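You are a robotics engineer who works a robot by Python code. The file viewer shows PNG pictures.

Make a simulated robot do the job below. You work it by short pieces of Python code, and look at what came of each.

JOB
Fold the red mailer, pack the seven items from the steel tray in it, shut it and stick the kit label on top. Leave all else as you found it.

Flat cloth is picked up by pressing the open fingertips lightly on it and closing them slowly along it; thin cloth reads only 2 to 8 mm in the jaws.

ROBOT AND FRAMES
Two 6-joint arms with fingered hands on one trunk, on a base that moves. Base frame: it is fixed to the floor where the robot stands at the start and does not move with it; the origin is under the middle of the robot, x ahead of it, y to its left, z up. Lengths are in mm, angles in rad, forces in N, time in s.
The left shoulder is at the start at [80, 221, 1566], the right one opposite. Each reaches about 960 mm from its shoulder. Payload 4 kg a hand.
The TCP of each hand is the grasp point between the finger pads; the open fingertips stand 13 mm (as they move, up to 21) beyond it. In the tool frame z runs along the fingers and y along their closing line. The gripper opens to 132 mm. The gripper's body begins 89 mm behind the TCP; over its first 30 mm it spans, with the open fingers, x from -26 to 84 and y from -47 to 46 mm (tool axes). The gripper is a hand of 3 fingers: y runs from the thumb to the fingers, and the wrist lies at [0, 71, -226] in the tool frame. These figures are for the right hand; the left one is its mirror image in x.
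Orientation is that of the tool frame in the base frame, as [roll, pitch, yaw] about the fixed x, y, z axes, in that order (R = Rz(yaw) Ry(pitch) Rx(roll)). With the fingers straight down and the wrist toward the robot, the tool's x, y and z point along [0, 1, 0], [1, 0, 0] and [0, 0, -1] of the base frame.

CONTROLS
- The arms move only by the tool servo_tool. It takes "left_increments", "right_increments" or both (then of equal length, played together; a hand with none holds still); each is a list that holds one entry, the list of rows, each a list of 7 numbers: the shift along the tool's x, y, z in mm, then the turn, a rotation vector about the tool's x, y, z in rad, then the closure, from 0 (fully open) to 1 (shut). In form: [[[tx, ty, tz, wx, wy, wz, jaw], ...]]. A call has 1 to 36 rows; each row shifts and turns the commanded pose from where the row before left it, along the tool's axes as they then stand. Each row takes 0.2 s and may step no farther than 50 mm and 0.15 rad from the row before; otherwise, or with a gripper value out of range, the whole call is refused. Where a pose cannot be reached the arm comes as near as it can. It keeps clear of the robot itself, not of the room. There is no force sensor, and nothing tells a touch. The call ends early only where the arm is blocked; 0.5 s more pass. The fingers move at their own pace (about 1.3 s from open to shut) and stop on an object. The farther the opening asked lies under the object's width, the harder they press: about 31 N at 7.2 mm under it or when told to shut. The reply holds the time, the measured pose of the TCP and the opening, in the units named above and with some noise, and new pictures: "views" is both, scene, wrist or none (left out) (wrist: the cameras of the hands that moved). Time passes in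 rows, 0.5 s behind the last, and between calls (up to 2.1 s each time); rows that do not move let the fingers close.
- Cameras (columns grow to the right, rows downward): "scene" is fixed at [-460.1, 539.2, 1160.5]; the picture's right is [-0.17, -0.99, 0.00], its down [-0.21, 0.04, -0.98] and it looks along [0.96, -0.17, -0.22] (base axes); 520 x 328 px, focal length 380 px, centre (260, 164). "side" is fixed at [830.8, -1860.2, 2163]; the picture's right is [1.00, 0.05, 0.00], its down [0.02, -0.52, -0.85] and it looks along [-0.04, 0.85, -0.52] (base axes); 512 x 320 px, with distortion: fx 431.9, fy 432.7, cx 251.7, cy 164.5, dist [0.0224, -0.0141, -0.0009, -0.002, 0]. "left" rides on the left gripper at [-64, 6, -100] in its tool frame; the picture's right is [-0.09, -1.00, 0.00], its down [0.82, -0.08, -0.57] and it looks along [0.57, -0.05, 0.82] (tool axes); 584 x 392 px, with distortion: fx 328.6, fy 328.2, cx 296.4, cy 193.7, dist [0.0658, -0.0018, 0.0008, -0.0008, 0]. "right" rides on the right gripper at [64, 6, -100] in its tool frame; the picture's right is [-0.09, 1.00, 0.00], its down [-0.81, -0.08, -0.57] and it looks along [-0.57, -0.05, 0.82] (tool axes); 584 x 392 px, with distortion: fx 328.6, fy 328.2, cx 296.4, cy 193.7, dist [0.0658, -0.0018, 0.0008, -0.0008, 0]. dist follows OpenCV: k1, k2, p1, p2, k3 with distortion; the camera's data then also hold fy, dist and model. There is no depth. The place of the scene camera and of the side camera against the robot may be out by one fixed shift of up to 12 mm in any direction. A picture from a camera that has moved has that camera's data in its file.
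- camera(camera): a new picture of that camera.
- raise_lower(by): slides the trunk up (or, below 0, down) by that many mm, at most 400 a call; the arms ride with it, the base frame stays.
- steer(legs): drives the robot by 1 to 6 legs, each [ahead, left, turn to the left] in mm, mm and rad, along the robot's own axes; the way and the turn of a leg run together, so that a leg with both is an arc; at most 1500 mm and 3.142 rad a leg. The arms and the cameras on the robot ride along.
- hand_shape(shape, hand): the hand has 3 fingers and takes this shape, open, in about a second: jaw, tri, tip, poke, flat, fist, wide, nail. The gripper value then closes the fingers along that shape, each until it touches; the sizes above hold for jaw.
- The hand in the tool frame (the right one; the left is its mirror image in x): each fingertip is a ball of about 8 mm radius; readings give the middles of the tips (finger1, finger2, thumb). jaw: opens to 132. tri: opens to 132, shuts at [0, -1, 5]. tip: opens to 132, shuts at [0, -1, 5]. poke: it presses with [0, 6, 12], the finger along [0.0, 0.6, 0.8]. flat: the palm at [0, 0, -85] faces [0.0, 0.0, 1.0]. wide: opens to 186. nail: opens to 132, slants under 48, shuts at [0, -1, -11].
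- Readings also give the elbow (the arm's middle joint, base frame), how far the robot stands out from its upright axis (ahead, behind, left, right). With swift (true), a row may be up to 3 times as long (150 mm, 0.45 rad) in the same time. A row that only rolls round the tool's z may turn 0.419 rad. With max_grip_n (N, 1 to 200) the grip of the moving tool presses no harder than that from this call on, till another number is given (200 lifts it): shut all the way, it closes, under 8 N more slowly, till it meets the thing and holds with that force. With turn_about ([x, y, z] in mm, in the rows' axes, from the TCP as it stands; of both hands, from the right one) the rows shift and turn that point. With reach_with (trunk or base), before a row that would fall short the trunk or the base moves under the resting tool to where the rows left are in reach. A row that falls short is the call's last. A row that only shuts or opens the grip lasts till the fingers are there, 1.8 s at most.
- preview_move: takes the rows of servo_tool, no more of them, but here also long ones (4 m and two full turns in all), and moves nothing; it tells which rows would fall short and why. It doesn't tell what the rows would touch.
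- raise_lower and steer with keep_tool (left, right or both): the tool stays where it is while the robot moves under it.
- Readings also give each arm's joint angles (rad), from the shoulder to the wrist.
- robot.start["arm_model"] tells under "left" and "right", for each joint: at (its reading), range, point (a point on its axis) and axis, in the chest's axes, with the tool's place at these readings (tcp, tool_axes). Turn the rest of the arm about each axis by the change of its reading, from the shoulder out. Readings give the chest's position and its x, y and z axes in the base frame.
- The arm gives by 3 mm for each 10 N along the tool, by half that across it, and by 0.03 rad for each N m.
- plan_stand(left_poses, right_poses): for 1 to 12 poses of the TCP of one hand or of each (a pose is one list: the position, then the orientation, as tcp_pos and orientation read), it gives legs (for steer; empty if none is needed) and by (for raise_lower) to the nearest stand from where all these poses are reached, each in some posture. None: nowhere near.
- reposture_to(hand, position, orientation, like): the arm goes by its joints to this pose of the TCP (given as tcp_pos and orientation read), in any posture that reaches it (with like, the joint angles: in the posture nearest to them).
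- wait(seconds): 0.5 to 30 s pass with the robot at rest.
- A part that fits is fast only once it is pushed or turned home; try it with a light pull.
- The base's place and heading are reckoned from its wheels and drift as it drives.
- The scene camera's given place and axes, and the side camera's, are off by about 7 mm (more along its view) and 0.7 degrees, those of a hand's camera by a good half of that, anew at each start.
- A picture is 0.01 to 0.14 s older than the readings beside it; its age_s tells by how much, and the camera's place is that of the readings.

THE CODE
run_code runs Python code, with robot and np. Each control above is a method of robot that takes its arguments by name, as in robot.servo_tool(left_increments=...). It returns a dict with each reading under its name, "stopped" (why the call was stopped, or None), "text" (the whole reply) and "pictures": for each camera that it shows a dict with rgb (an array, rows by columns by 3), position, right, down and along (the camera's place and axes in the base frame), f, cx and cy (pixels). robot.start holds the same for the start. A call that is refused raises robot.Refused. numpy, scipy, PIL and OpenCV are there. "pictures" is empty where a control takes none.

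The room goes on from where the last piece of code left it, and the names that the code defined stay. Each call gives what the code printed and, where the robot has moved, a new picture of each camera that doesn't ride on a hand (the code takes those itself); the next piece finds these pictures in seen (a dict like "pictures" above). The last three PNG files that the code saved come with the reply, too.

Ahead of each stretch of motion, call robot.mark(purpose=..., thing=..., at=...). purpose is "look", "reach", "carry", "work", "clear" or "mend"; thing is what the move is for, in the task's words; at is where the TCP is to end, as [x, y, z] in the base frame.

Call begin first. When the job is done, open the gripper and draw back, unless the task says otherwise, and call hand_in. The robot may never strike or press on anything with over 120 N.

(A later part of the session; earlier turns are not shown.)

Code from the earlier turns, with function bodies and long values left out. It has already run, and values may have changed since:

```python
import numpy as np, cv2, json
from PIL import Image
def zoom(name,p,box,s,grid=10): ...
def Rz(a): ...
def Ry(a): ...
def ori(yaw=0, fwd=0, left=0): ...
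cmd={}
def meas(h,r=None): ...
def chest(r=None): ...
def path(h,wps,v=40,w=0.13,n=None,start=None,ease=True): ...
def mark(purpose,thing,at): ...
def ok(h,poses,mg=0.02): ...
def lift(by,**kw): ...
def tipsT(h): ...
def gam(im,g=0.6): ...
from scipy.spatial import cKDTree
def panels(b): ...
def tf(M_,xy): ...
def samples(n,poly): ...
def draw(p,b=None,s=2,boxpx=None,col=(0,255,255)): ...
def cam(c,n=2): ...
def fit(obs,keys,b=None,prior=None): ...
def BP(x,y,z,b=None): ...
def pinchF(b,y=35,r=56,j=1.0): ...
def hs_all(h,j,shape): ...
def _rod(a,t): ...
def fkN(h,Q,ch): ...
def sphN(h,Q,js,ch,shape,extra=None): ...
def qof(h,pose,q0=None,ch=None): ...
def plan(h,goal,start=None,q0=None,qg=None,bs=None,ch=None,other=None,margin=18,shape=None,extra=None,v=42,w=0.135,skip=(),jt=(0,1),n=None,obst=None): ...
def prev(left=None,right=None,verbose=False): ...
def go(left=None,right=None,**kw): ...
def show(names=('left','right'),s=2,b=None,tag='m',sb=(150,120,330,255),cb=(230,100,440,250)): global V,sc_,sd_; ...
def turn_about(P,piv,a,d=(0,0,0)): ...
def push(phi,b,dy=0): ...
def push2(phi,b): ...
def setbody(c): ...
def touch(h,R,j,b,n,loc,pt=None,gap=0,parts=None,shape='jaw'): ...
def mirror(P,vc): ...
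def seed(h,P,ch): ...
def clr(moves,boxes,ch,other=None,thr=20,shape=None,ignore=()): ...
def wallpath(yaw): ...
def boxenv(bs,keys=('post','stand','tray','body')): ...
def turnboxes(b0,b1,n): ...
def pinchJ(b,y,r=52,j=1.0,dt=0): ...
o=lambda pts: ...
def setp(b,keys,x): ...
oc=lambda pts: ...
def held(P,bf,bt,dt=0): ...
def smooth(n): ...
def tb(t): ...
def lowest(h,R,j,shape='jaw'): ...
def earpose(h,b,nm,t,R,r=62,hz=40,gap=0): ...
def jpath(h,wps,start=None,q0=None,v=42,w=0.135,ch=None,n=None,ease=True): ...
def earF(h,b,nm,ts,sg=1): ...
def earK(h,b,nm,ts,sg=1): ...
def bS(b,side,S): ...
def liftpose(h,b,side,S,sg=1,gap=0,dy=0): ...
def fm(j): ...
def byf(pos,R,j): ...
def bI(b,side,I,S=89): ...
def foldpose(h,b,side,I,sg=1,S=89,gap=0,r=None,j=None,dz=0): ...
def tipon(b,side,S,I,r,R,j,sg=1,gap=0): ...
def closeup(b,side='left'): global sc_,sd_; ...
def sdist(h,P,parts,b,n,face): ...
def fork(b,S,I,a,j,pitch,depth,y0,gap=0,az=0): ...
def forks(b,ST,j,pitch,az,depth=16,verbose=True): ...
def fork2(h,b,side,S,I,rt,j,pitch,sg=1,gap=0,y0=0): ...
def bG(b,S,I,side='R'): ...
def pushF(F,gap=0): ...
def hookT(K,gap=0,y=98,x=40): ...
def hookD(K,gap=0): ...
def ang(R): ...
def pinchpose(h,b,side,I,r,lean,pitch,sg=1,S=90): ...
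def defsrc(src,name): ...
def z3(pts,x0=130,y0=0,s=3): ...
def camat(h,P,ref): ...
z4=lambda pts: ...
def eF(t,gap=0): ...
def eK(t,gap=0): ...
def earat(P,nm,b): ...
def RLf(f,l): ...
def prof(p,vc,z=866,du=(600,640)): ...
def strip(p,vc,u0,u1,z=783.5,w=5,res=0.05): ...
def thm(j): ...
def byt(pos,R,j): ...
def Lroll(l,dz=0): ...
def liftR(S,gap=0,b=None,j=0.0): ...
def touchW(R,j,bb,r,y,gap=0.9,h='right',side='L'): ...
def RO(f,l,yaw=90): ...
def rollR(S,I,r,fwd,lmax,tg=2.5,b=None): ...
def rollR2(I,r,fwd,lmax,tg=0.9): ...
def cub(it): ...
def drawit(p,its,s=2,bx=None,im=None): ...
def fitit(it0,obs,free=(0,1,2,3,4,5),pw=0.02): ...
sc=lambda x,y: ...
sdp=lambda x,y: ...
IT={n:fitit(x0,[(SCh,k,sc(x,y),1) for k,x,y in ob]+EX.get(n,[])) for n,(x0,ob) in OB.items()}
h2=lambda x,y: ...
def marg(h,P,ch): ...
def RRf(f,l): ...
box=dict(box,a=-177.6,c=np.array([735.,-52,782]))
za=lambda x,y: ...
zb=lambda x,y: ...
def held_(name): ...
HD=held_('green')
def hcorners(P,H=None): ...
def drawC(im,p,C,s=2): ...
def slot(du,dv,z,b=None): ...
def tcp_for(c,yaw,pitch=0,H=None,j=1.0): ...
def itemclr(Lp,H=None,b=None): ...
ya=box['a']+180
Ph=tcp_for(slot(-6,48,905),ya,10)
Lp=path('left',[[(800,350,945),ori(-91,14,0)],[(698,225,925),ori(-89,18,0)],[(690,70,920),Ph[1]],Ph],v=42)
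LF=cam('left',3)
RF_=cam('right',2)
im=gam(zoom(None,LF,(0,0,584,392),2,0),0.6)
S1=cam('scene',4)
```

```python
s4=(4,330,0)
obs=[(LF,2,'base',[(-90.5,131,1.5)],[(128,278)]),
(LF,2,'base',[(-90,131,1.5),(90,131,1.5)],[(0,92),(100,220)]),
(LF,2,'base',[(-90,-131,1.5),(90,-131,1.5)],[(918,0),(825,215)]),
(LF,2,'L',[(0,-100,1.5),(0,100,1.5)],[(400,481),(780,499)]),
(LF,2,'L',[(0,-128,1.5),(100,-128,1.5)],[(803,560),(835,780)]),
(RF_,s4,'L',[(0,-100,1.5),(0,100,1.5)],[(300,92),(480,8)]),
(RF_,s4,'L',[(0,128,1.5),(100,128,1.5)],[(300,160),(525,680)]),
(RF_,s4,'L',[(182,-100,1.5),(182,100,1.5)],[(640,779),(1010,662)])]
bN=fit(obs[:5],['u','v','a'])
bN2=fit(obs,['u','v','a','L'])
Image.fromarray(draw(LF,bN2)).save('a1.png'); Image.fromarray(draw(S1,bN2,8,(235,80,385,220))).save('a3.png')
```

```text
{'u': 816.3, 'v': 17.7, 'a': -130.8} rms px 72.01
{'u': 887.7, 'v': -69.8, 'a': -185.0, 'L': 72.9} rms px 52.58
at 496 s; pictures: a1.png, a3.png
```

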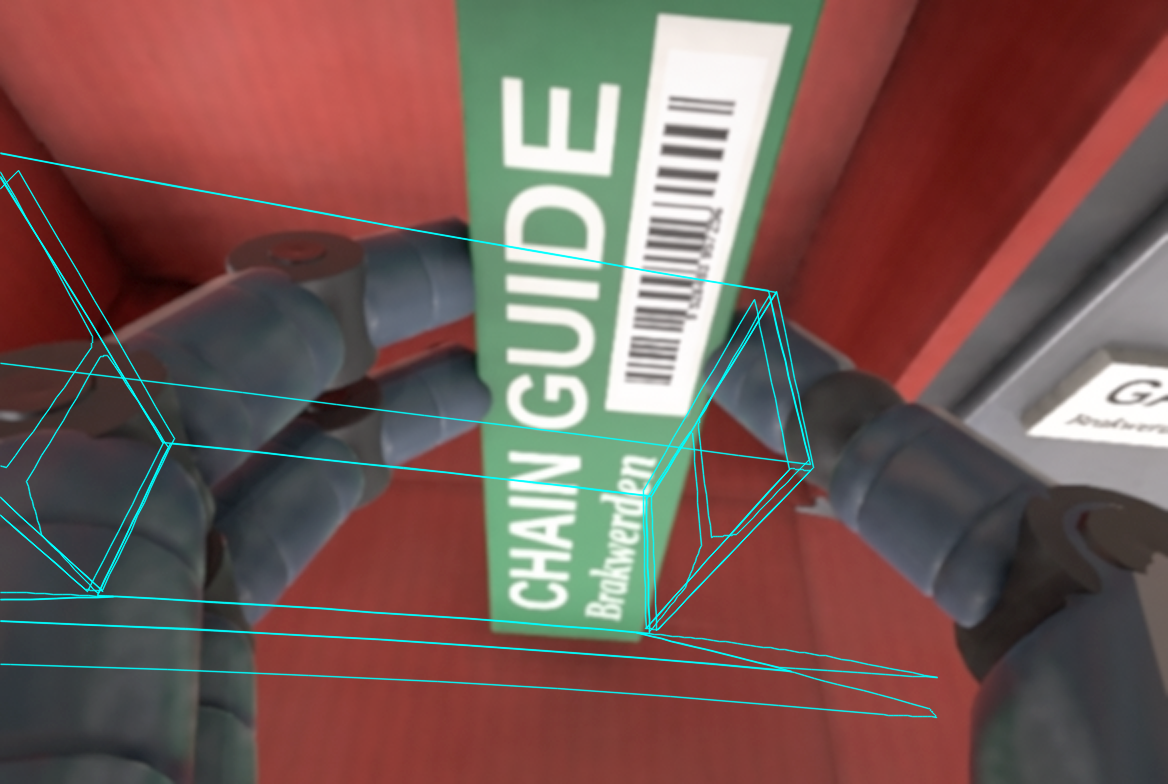

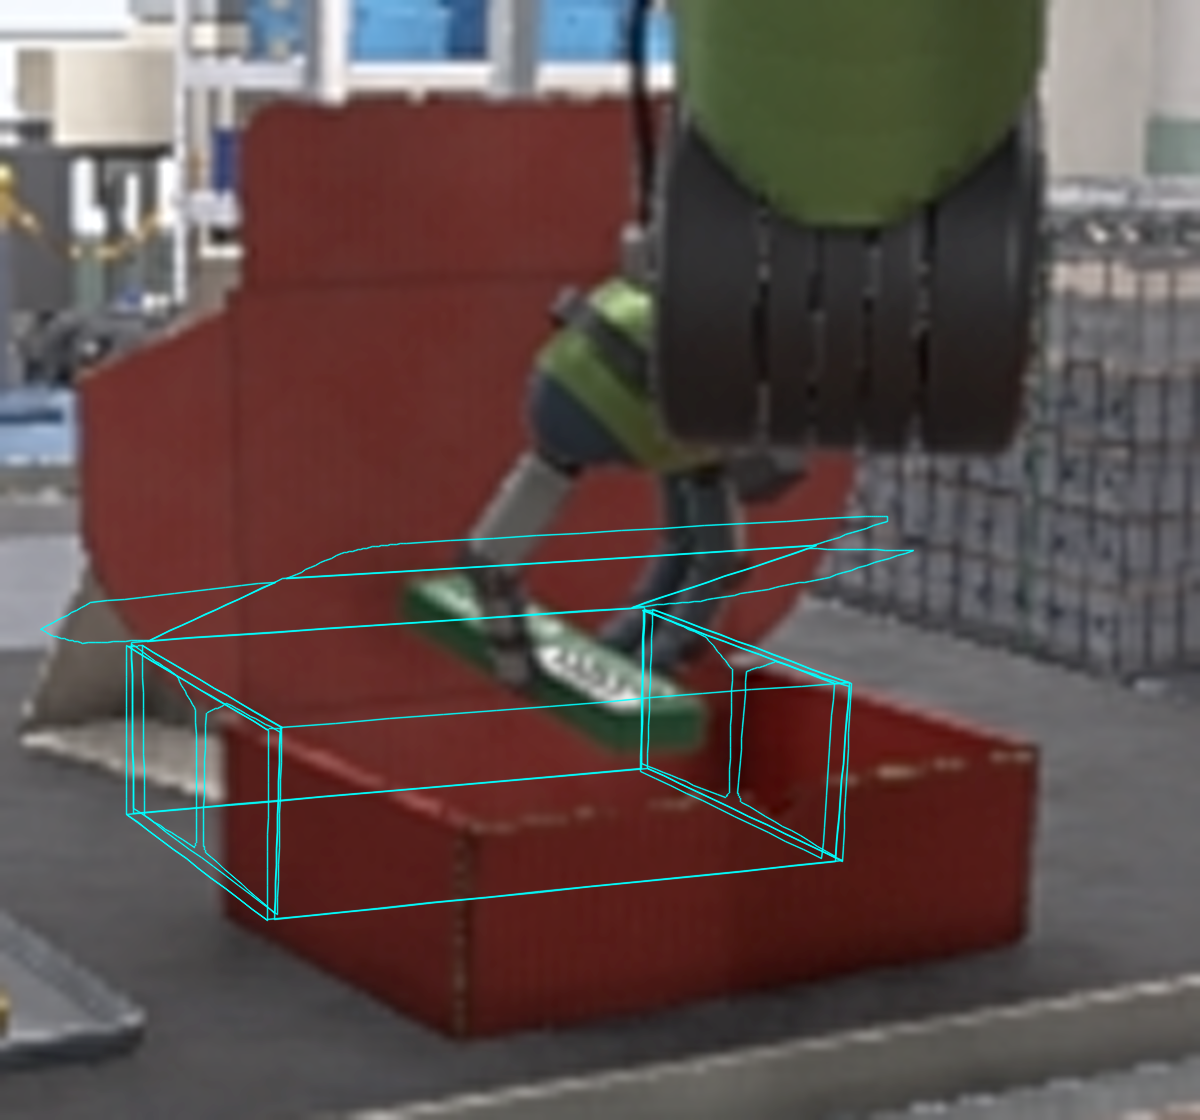

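```python
obs[4]=(LF,2,'L',[(0,128,1.5),(100,128,1.5)],[(803,560),(835,780)])
obs[6]=(RF_,s4,'L',[(0,-128,1.5),(100,-128,1.5)],[(300,160),(525,680)])
bN=fit(obs[:5],['u','v','a'])
bN2=fit(obs,['u','v','a','L'])
Image.fromarray(draw(LF,bN2)).save('a1.png'); Image.fromarray(draw(S1,bN2,8,(235,80,385,220))).save('a3.png')
```

```text
{'u': 742.2, 'v': -52.5, 'a': -178.1} rms px 1.36
{'u': 739.4, 'v': -52.1, 'a': -178.0, 'L': -5.3} rms px 1.85
at 496 s; pictures: a1.png, a3.png
```

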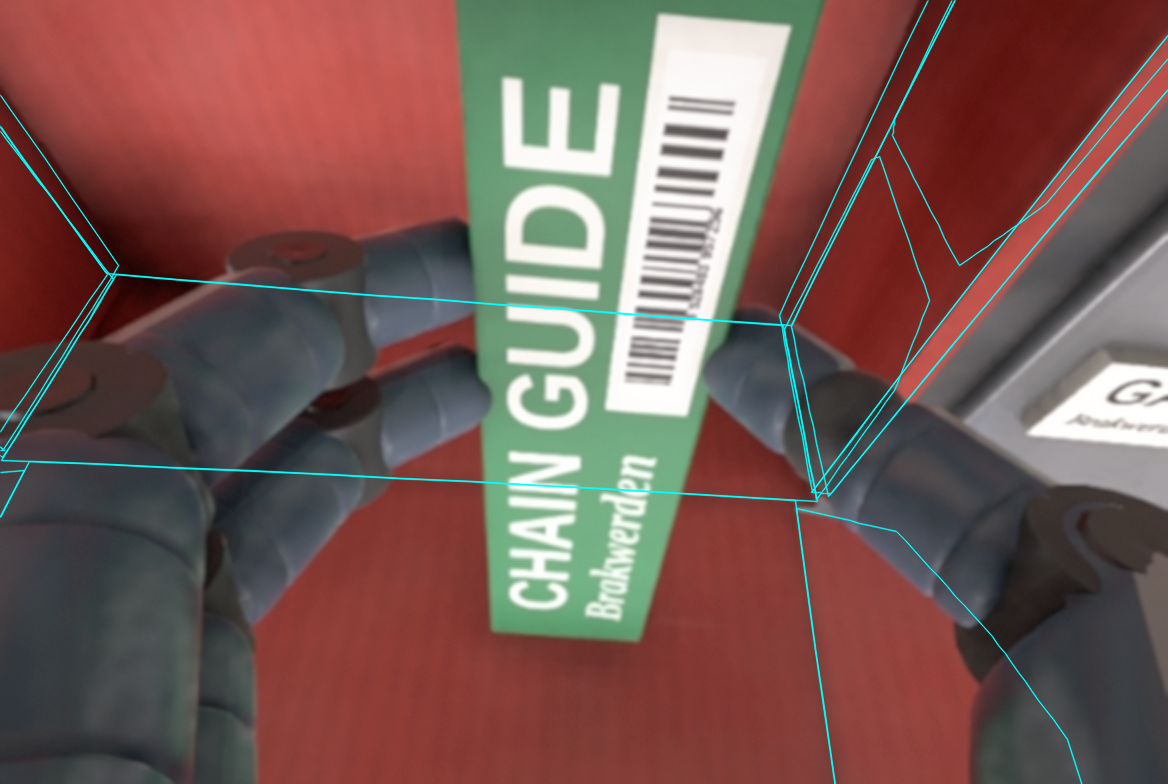

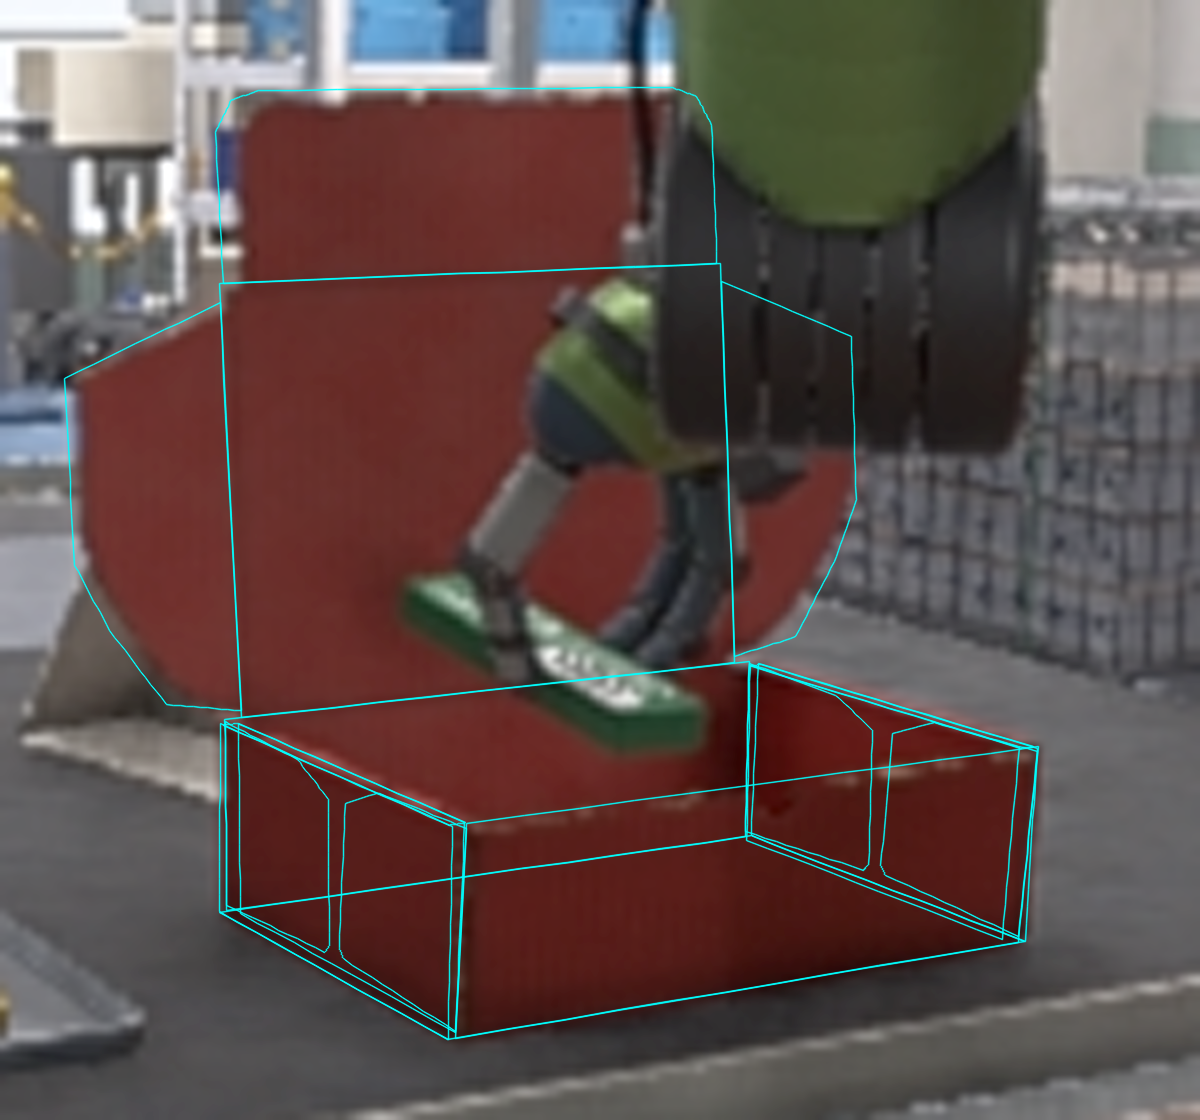

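```python
box=dict(box); box['c']=np.array([739.,-52.3,782.]); box['a']=-178.0; box['L']=-1
ya=box['a']+180
Pd=tcp_for(slot(3,48,793.0),ya,1.5); Pm=tcp_for(slot(-2,48,850),ya,5)
print(Pd[0].round(1),ang(Pd[1]),hcorners(Pd).round(0))
Lp=path('left',[Pm,Pd],v=25)
itemclr(Lp); clr({'left':[[p,R,0.72] for p,R,j in Lp]+[[Pd[0],Pd[1],0.6]]},[box],chest(),thr=30); print(prev(Lp),ok('left',Lp))
c0,Rc0=chest()
for zc in (1262,1275,1290):
    ch=(np.array([c0[0],c0[1],zc]),Rc0); out=[]
    for s_ in (-22,-12,-4):
        for pt in (6,9):
            p=np.array([1012.6+s_*np.cos(np.radians(23)),274.9+s_*np.sin(np.radians(23)),805.])
            e,m,q=marg('left',[p,Rz(23)@ori(-90,pt,0)],ch); out.append('%d,%d: %.0f/%.2f el %.2f'%(s_,pt,e,m,q[3]))
    print(zc,out)
```

```text
[720.5  -3.8 799.8] [-88.3   9.6   0.3] [[660.  12. 799.]
 [661. -26. 799.]
 [821. -21. 803.]
 [819.  18. 803.]
 [660.  12. 783.]
 [661. -26. 783.]
 [821. -21. 787.]
 [820.  18. 787.]]
item: {'base': (1, 5), 'F': (12, 1), 'K': (9, 5), 'L': (18, 2)}
l.f1tip-base 2@6 | l.thtip-base 5@6 | l.f2tip-base 6@6 | l.cam-F 8@6 | l.th-IR 11@6 | l.th-FR 15@6 | l.f1-base 16@5 | l.th-sR 17@4 | l.f1-table 18@5 | l.th-base 18@5 | l.th-SR 18@6 | l.f2-base 20@5 | l.th-table 20@5 | l.f2-table 22@5 | l.thtip-IR 26@6 | l.th-KR 28@6 | r.elbow-body 28@0 | l.thtip-FR 29@6
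{'left': ('miss 0.0 margin 0.07', [-0.6, 0.24, 0.0, 1.2, -0.65, -1.74, -0.9])}
True True
1262 ['-22,6: 13/0.35 el 0.42', '-22,9: 1/0.18 el 0.21', '-12,6: 20/0.31 el 0.53', '-12,9: 11/0.39 el 0.43', '-4,6: 26/0.31 el 0.54', '-4,9: 16/0.34 el 0.58']
1275 ['-22,6: 15/0.32 el 0.57', '-22,9: 6/0.05 el 0.09', '-12,6: 23/0.32 el 0.55', '-12,9: 14/0.36 el 0.53', '-4,6: 28/0.32 el 0.58', '-4,9: 20/0.36 el 0.56']
1290 ['-22,6: 19/0.33 el 0.57', '-22,9: 13/0.36 el 0.39', '-12,6: 27/0.34 el 0.58', '-12,9: 18/0.37 el 0.58', '-4,6: 35/0.35 el 0.53', '-4,9: 24/0.38 el 0.58']
at 496 s; pictures: scene, side
```

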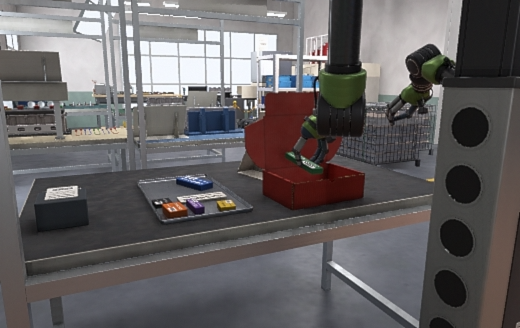

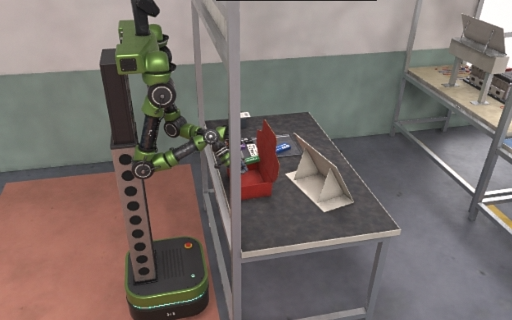

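```python
Pd=tcp_for(slot(3,49,793.2),ya,0.8); Pm=tcp_for(slot(-2,49,850),ya,5)
Lp=path('left',[Pm,Pd],v=25)
go(Lp)
LG=cam('left',2); Image.fromarray(drawC(draw(LG),LG,hcorners(meas('left')))).save('a1.png')
mark('clear','green item (chain guide)',Pd[0]+[0,0,100])
go([[Pd[0],Pd[1],0.6]]*2)
LG2=cam('left',2); Image.fromarray(drawC(draw(LG2),LG2,hcorners(meas('left')))).save('a2.png')
```

```text
{"left joints allow a turn about the tool's z of": [1.92, -4.014]}
left [720.7  -3.5 799.9] err [ 0.1 -0.7 -0.4] rot [ 0.3 -0.3  0. ] gap 36.5 q [-0.6   0.23  0.    1.22 -0.65 -1.76 -0.91]
right [ 659.3 -302.4 1032.4] err [-1.4 -0.5 -0.2] rot [ 0.1 -0.2  0.1] gap 0.0 q [ 0.   -0.42  0.    2.44 -0.57 -1.47 -1.24]
t 498.1 chest [ 229.9  -40.4 1458. ] stopped None
{"left joints allow a turn about the tool's z of": [1.92, -4.014]}
left [719.8  -2.7 799.5] err [-0.8  0.2 -0.8] rot [ 0.2 -0.2 -0.1] gap 53.7 q [-0.6   0.23  0.    1.22 -0.65 -1.76 -0.91]
right [ 660.7 -303.1 1033. ] err [ 0.1 -1.3  0.4] rot [ 0.1 -0.2  0.1] gap 0.0 q [ 0.   -0.42  0.    2.44 -0.57 -1.47 -1.24]
t 499.4 chest [ 230.4  -40.6 1459. ] stopped None
at 499 s; pictures: scene, side, a1.png, a2.png
```

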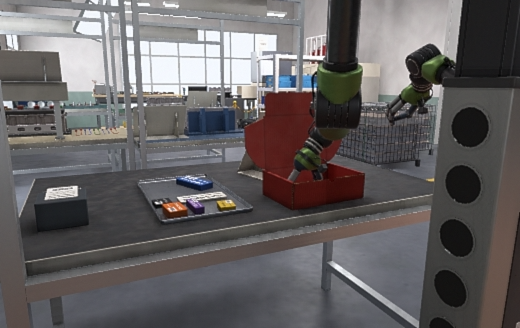

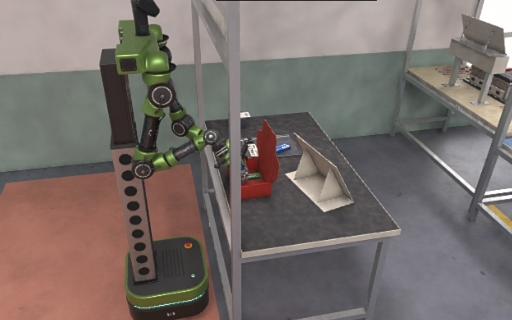

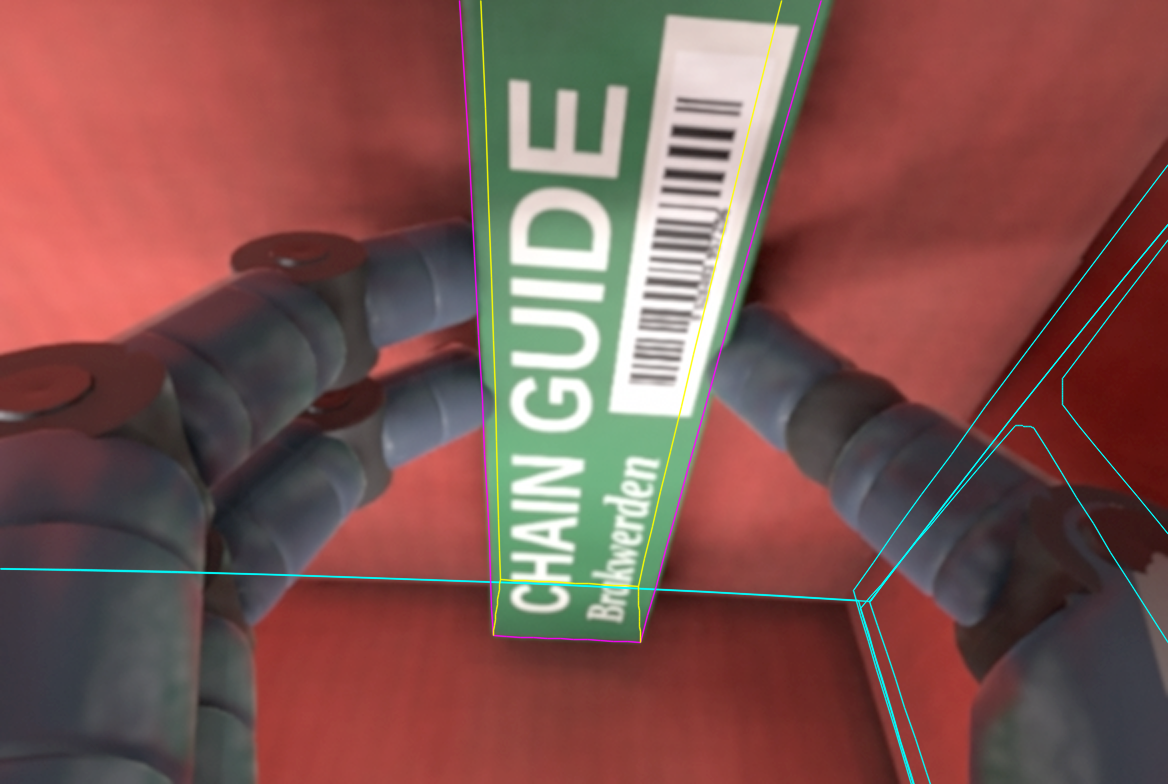

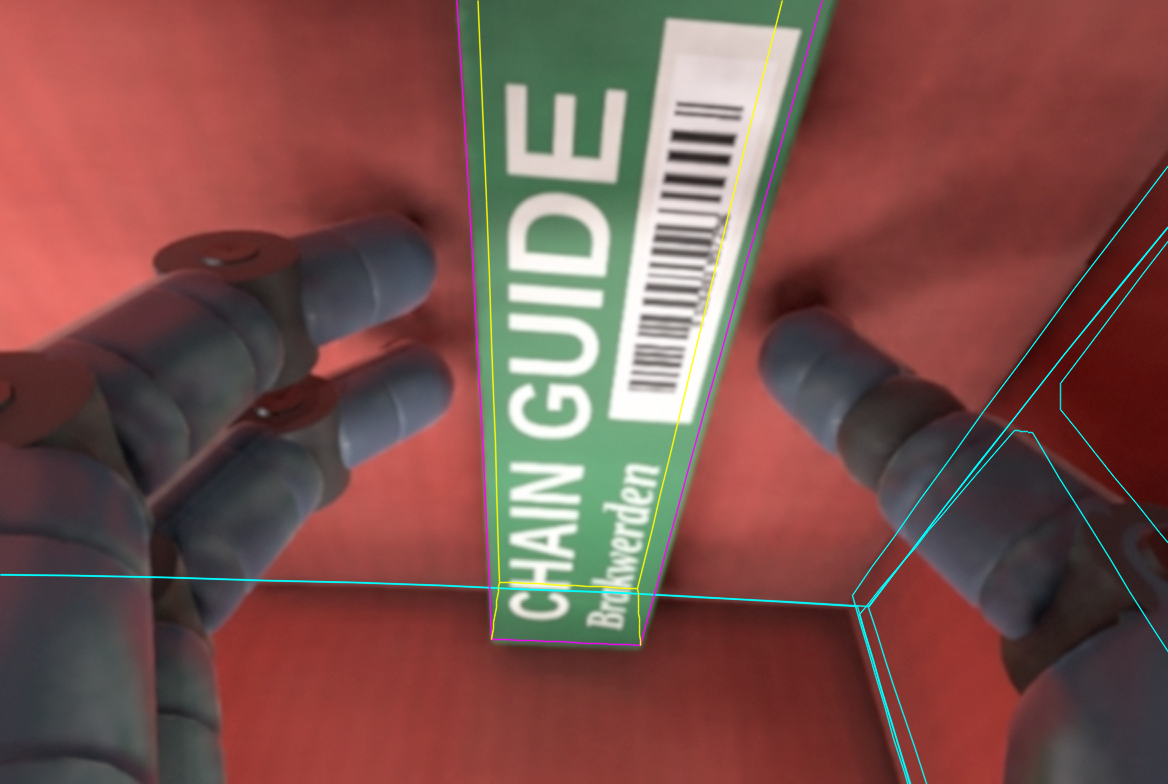

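```python
box['c']=np.array([741.5,-52.6,782.])
c0,Rc0=chest()
for zc in (1250,1262,1275):
    ch=(np.array([c0[0],c0[1],zc]),Rc0); out=[]
    for s_ in (-24,-18,-12):
        for pt,lf_ in ((10,0),(12,0),(10,2),(10,-2)):
            p=np.array([1012.6+s_*np.cos(np.radians(23)),274.9+s_*np.sin(np.radians(23)),805.])
            e,m,q=marg('left',[p,Rz(23)@ori(-90,pt,lf_)],ch); out.append('%d,%d,%d: %.0f el %.2f'%(s_,pt,lf_,e,q[3]))
    print(zc,out)
print(clr({'left':[cmd['left']]},[box],(np.array([c0[0],c0[1],1250]),Rc0),other={'right':[cmd['right'][0]-[0,0,209],cmd['right'][1],1]},thr=50))
```

```text
1250 ['-24,10,0: 0 el 0.49', '-24,12,0: 0 el 0.60', '-24,10,2: 0 el 0.40', '-24,10,-2: 0 el 0.55', '-18,10,0: 0 el 0.35', '-18,12,0: 0 el 0.51', '-18,10,2: 1 el 0.21', '-18,10,-2: 0 el 0.45', '-12,10,0: 3 el 0.14', '-12,12,0: 0 el 0.39', '-12,10,2: 7 el 0.40', '-12,10,-2: 0 el 0.21']
1262 ['-24,10,0: 0 el 0.40', '-24,12,0: 0 el 0.53', '-24,10,2: 0 el 0.21', '-24,10,-2: 0 el 0.48', '-18,10,0: 1 el 0.21', '-18,12,0: 0 el 0.43', '-18,10,2: 6 el 0.08', '-18,10,-2: 0 el 0.34', '-12,10,0: 7 el 0.41', '-12,12,0: 1 el 0.21', '-12,10,2: 13 el 0.04', '-12,10,-2: 4 el 0.13']
1275 ['-24,10,0: 1 el 0.21', '-24,12,0: 0 el 0.45', '-24,10,2: 5 el 0.11', '-24,10,-2: 0 el 0.37', '-18,10,0: 6 el 0.37', '-18,12,0: 0 el 0.21', '-18,10,2: 12 el 0.03', '-18,10,-2: 2 el 0.16', '-12,10,0: 12 el 0.41', '-12,12,0: 6 el 0.09', '-12,10,2: 15 el 0.57', '-12,10,-2: 8 el 0.43']
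l.f1tip-base 3@0 | l.thtip-base 5@0 | l.f2tip-base 7@0 | l.cam-F 9@0 | l.th-IR 10@0 | l.th-FR 13@0 | l.f1-base 17@0 | l.th-SR 17@0 | l.th-sR 17@0 | l.f1-table 19@0 | l.th-base 19@0 | l.f2-base 21@0 | l.th-table 21@0 | l.f2-table 23@0 | l.thtip-IR 24@0 | l.thtip-FR 28@0 | l.th-KR 28@0 | r.elbow-body 28@0 | l.thtip-SR 31@0 | l.thtip-KR 36@0 | r.th-table 37@0 | r.f1-table 38@0 | l.f1-F 42@0 | l.palm-F 48@0 | l.palm-sR 49@0 | l.palm-IR 49@0
{'left': ('miss 62.6 margin 0.00', [-0.6, 0.28, 0.0, 1.77, -0.83, -2.01, -1.35]), 'right': ('miss 0.0 margin 0.14', [-0.0, -0.41, 0.0, 2.43, -0.57, -1.47, -1.24])}
{'left': array([-0.6 ,  0.28,  0.  ,  1.77, -0.83, -2.01, -1.35]), 'right': array([-0.  , -0.41,  0.  ,  2.43, -0.57, -1.47, -1.24])}
at 499 s; pictures: none, as the robot has not moved
```

```python
s_=-17; pg=np.array([1012.6+s_*np.cos(np.radians(23)),274.9+s_*np.sin(np.radians(23)),805.]); Rg=Rz(23)@ori(-90,11,0)
DZ=209
Lp=path('left',[[cmd['left'][0]+[-2,0,45],ori(-88,11,0),0.6],[(705,5,905),ori(-88,19,0),0.6],[(705,170,950),ori(-85,22,0),0.55],[(810,275,995),ori(-75,15,0),0.45],[pg+[0,0,DZ],Rg,0.42]],v=45)
print(len(Lp),prev(Lp),ok('left',Lp)); clr({'left':Lp[3:]},[box],chest(),thr=45)
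for dz in (100,150,180,209):
    clr({'left':[[pg+[0,0,DZ-dz],Rg,0.42]]},[box],(c0-[0,0,dz],Rc0),other={'right':[cmd['right'][0]-[0,0,dz],cmd['right'][1],1]},thr=50)
```

```text
17 True True
r.elbow-body 28@0
{'left': ('miss 0.0 margin 0.08', [0.0, 1.05, 0.0, 0.42, -0.71, -1.61, -1.08])}
r.elbow-body 28@0
{'left': ('miss 0.0 margin 0.39', [0.0, 1.05, 0.0, 0.42, -0.71, -1.61, -1.08]), 'right': ('miss 0.0 margin 0.14', [-0.0, -0.41, 0.0, 2.43, -0.57, -1.47, -1.24])}
l.f1tip-tray 25@0 | l.thtip-tray 26@0 | l.f2tip-tray 28@0 | r.elbow-body 28@0 | l.th-tray 41@0 | l.f1-tray 43@0 | l.f2-tray 45@0
{'left': ('miss 0.0 margin 0.39', [0.0, 1.05, 0.0, 0.42, -0.71, -1.61, -1.08]), 'right': ('miss 0.0 margin 0.14', [-0.0, -0.41, 0.0, 2.43, -0.57, -1.47, -1.24])}
l.f2tip-tray -2@0 | l.thtip-tray -1@0 | l.f1tip-tray 1@0 | l.th-tray 12@0 | l.f2-tray 17@0 | l.f1-tray 19@0 | r.elbow-body 28@0 | l.fore-DR 42@0
{'left': ('miss 0.0 margin 0.39', [0.0, 1.05, 0.0, 0.42, -0.71, -1.61, -1.08]), 'right': ('miss 0.0 margin 0.14', [-0.0, -0.41, 0.0, 2.43, -0.57, -1.47, -1.24])}
l.thtip-tray -4@0 | l.f2tip-tray -3@0 | l.th-tray -3@0 | l.f1tip-tray -1@0 | l.f2-tray 5@0 | l.f1-tray 10@0 | l.fore-DR 19@0 | l.f1-table 24@0 | l.th-table 26@0 | l.f2-table 28@0 | r.elbow-body 28@0 | r.th-table 37@0 | r.f1-table 38@0
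{'left': ('miss 0.0 margin 0.39', [0.0, 1.05, 0.0, 0.42, -0.71, -1.61, -1.08]), 'right': ('miss 0.0 margin 0.14', [-0.0, -0.41, 0.0, 2.43, -0.57, -1.47, -1.24])}
at 499 s; pictures: scene, side
```

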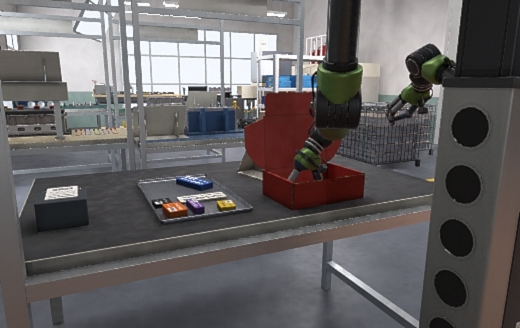

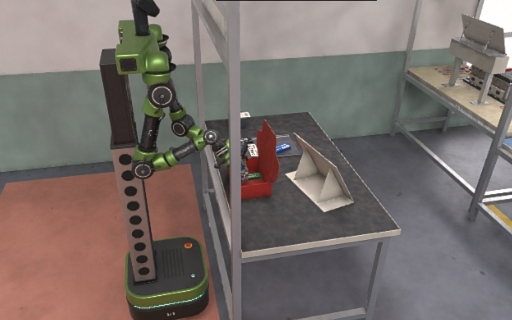

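```python
mark('reach','blue item (timing chain)',pg)
go(Lp)
LH=cam('left',2); Image.fromarray(drawit(LH,{'blue':IT['blue']},2)).save('a1.png')
```

```text
{"left joints allow a turn about the tool's z of": [1.745, -0.175]}
left [ 998.5  267.8 1013.2] err [ 1.6 -0.5 -0.8] rot [ 0.4 -0.  -0. ] gap 74.5 q [-0.    1.    0.    0.54 -0.72 -1.66 -1.12]
right [ 660.9 -302.6 1033.1] err [ 0.2 -0.8  0.5] rot [ 0.1 -0.   0.1] gap 0.0 q [ 0.   -0.43  0.    2.44 -0.57 -1.47 -1.24]
t 504.3 chest [ 232.   -38.4 1460.1] stopped None
at 504 s; pictures: scene, side, a1.png
```

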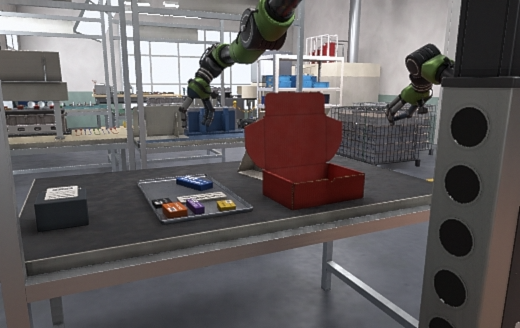

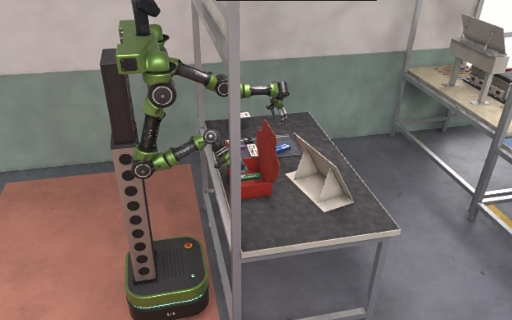

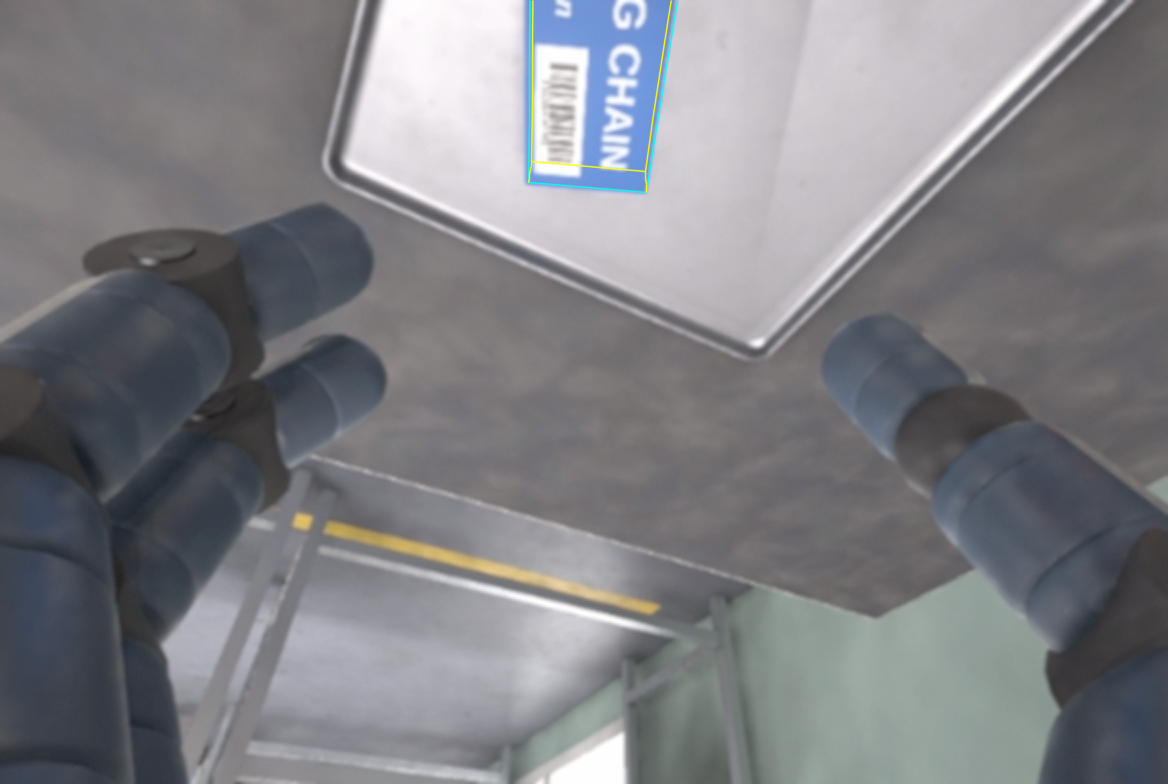

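```python
lift(-207.5)
LI=cam('left',2); Image.fromarray(drawit(LI,{'blue':IT['blue']},2)).save('a1.png'); print(tipsT('left').round(1))
p,R=meas('left'); d=Rz(-23)@(p-pg); print(d.round(1))
if abs(d[1])<4 and abs(d[2])<2.5:
    go([[cmd['left'][0],cmd['left'][1],1.0]]*4,max_grip_n=28,force=True); print(tipsT('left').round(1))
    LI2=cam('left',2); Image.fromarray(drawit(LI2,{'blue':IT['blue']},2)).save('a2.png')
```

```text
left [997.4 266.  807. ] err [0. 0. 0.] rot [0. 0. 0.] gap 74.5 q [-0.    1.    0.    0.54 -0.72 -1.66 -1.12]
right [ 660.5 -302.3  826.1] err [0. 0. 0.] rot [0. 0. 0.] gap 0.0 q [ 0.   -0.43  0.    2.44 -0.57 -1.47 -1.23]
t 507.6 chest [ 230.9  -39.2 1252. ] stopped None
[[1004.8  220.8  798.7]
 [1027.6  228.3  803.6]
 [ 979.   309.8  803.6]]
[-0.5 -2.3  2. ]
{"left joints allow a turn about the tool's z of": [1.745, -0.175]}
left [997.6 266.5 805.9] err [ 0.2  0.5 -1.1] rot [0. 0. 0.] gap 53.1 q [-0.    1.    0.    0.54 -0.72 -1.66 -1.12]
right [ 661.  -302.3  825.8] err [ 0.4 -0.  -0.3] rot [0. 0. 0.] gap 0.0 q [ 0.   -0.42  0.    2.44 -0.57 -1.47 -1.23]
t 509.1 chest [ 230.9  -39.1 1251.9] stopped None
[[1000.8  230.1  798.2]
 [1022.5  239.3  803. ]
 [ 985.9  296.8  802.9]]
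at 509 s; pictures: scene, side, a1.png, a2.png
```

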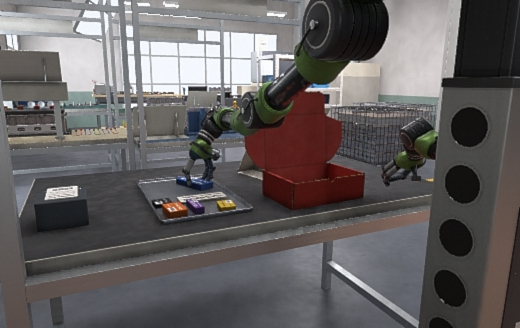

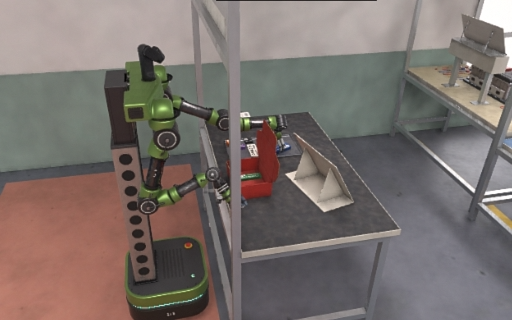

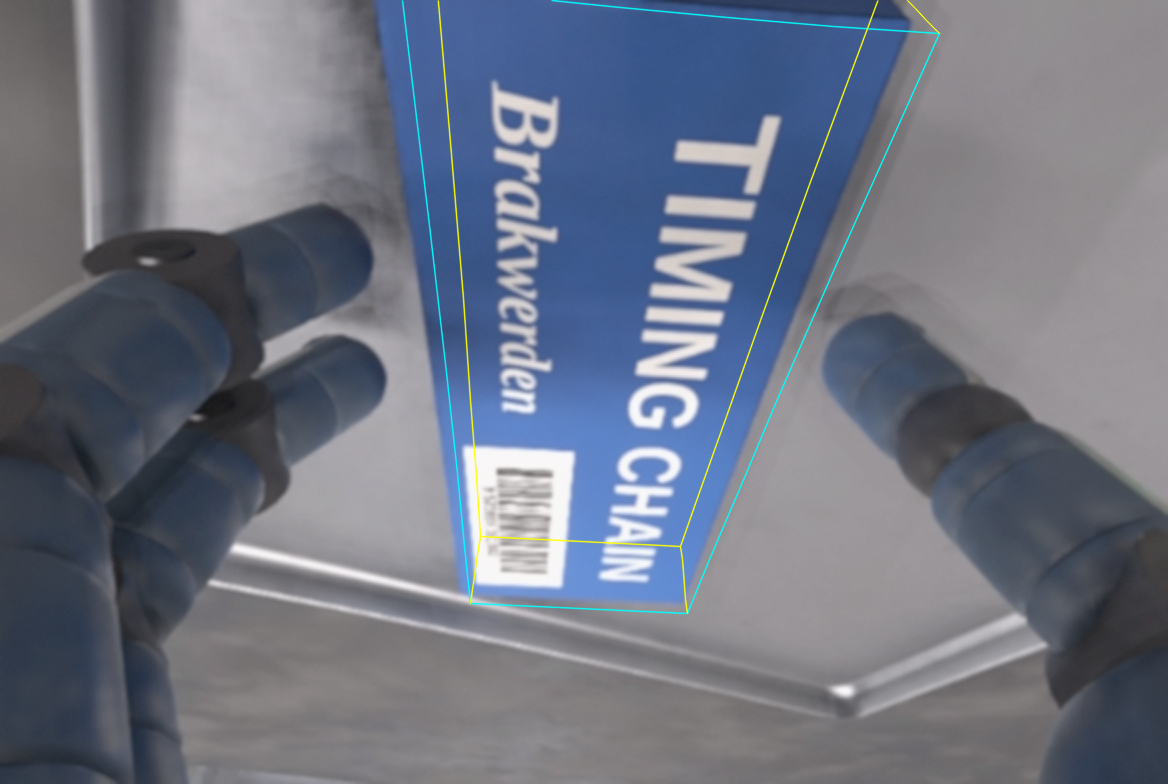

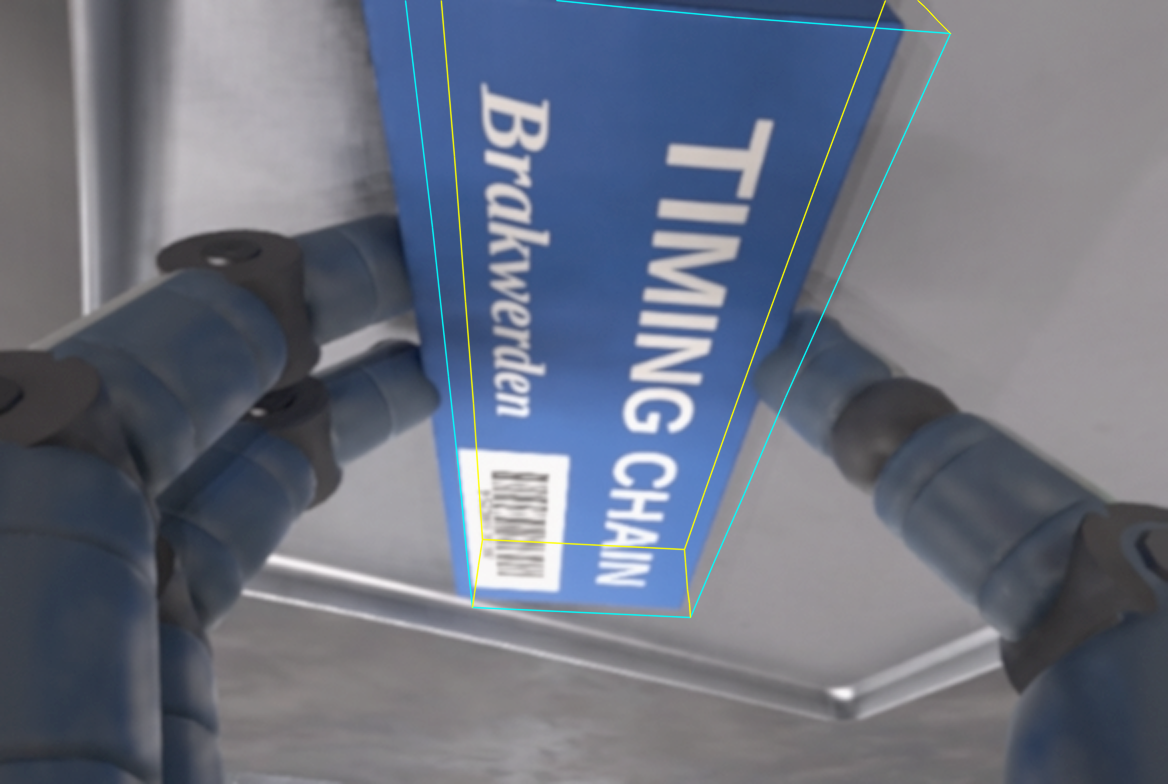

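```python
IT['blue']=fitit(IT['blue'],[(LI2,0,h2(903,27),1),(LI2,3,h2(683,608),1),(LI2,2,h2(456,597),1),(LI2,(1,2),h2(365,0),1)],free=(0,1,2,6))
HD=held_('blue'); print(HD['c'].round(1))
mark('carry','blue item (timing chain) into the mailer',(733,-100,802))
lift(215)
LJ=cam('left',2); Image.fromarray(drawC(drawit(LJ,{},2),LJ,hcorners(meas('left')))).save('a2.png')
```

```text
[1014.4  271.5   23.4  139.5   55.8   19.3  787.5] rms 1.34
[15.4  2.  12. ]
left [ 996.3  266.9 1019.7] err [0. 0. 0.] rot [0. 0. 0.] gap 52.5 q [-0.    0.98  0.    0.56 -0.72 -1.67 -1.13]
right [ 661.2 -300.8 1039.2] err [0. 0. 0.] rot [0. 0. 0.] gap 0.0 q [ 0.   -0.43  0.    2.44 -0.57 -1.47 -1.24]
t 512.2 chest [ 231.5  -39.6 1464.7] stopped None
at 512 s; pictures: scene, side, a2.png
```

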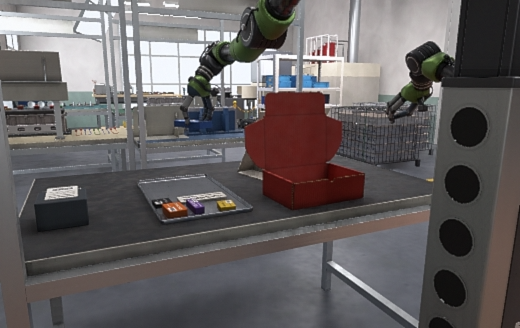

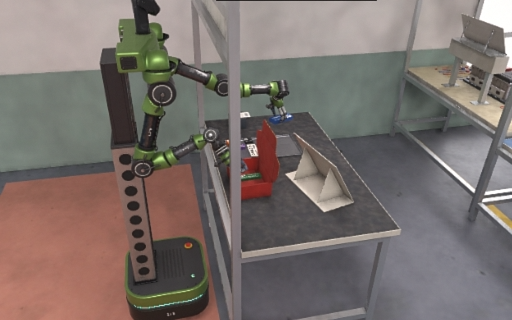

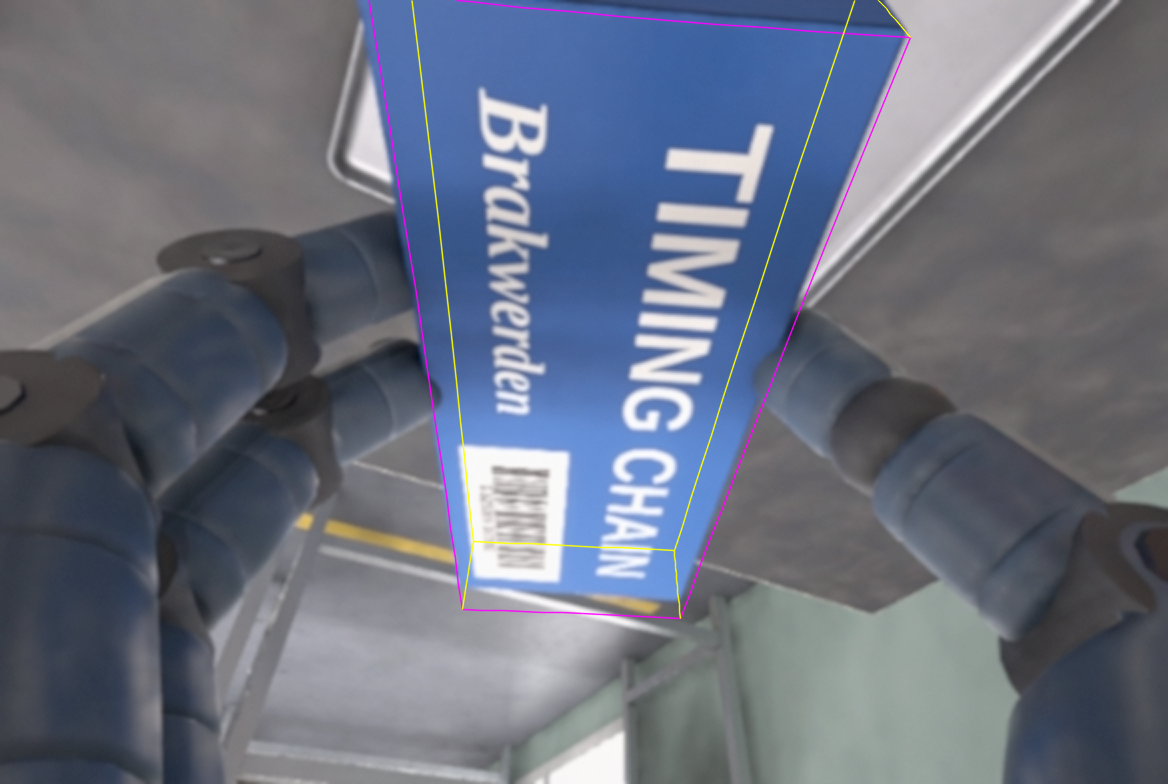

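```python
HD['R']=HD['R']@Ry(2.0)
Ph=tcp_for(slot(0,-45,905),ya,13); Pm=tcp_for(slot(5,-45,850),ya,6); Pd=tcp_for(slot(9,-45,794.0),ya,-1.5)
print(Ph[0].round(1),ang(Ph[1]),Pd[0].round(1),ang(Pd[1]),hcorners(Pd).round(0))
Lp=path('left',[[(830,285,985),ori(-76,17,0)],[(705,205,945),ori(-86,23,0)],[(695,30,925),ori(-88,26,0)],Ph],v=42)
Lq=path('left',[Pm,Pd],v=25,start=Ph)
print(len(Lp)); itemclr(Lp); itemclr(Lq)
clr({'left':[[p,R,0.6] for p,R,j in Lp+Lq]+[[Pd[0],Pd[1],0.5]]},[box],chest(),thr=20); print(prev(Lp+Lq),ok('left',Lp+Lq))
```

```text
[724.  -96.2 909. ] [-88.2  26.1   1.3] [734.5 -95.8 802.6] [-88.4  11.7   0.7] [[ 682.  -72.  805.]
 [ 684. -128.  805.]
 [ 823. -123.  802.]
 [ 821.  -67.  802.]
 [ 681.  -72.  786.]
 [ 683. -128.  786.]
 [ 822. -123.  783.]
 [ 820.  -67.  783.]]
17
item: {'F': (26, 14), 'FR': (38, 11), 'L': (28, 16), 'SR': (38, 11), 'sR': (36, 12), 'IR': (36, 12)}
item: {'base': (2, 5), 'F': (30, 1), 'K': (14, 5), 'L': (22, 2)}
l.f1tip-base 5@23 | l.cam-F 6@22 | l.thtip-base 8@23 | l.f2tip-base 10@23 | l.f1-IL 15@23 | l.f2-IL 15@23 | l.f2-sL 17@21 | l.f1-FL 18@23 | l.f2-FL 18@23 | l.f1-base 19@22 | l.f1-sL 19@20
{'left': ('miss 0.0 margin 0.08', [-0.74, 0.46, 0.0, 0.86, -0.62, -1.71, -0.69])}
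True True
at 512 s; pictures: scene, side
```

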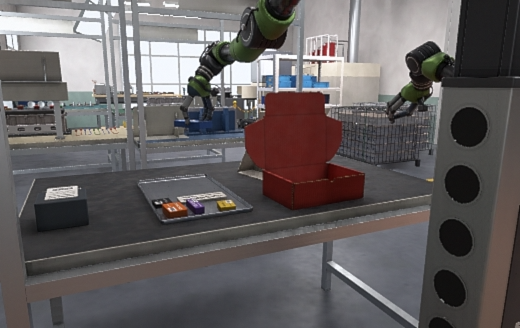

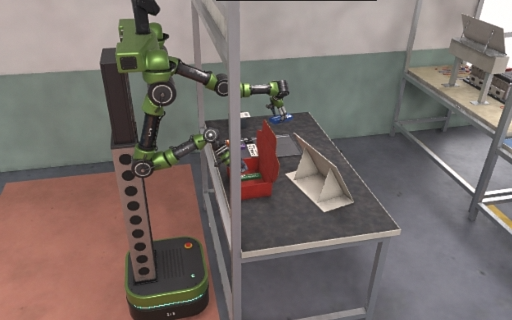

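```python
go(Lp)
LK=cam('left',2); Image.fromarray(drawC(draw(LK),LK,hcorners(meas('left')))).save('a2.png')
```

```text
{"left joints allow a turn about the tool's z of": [2.269, -0.175]}
left [726.5 -99.1 909.8] err [ 2.5 -2.9  0.8] rot [-0.3 -0.2  0.1] gap 52.5 q [-0.84  0.26  0.    1.42 -0.81 -1.93 -0.73]
right [ 661.5 -302.9 1039.5] err [ 0.4 -2.1  0.3] rot [0. 0. 0.] gap 0.0 q [ 0.   -0.42  0.    2.44 -0.57 -1.48 -1.24]
t 516.8 chest [ 231.   -40.8 1465. ] stopped None
at 517 s; pictures: scene, side, a2.png
```

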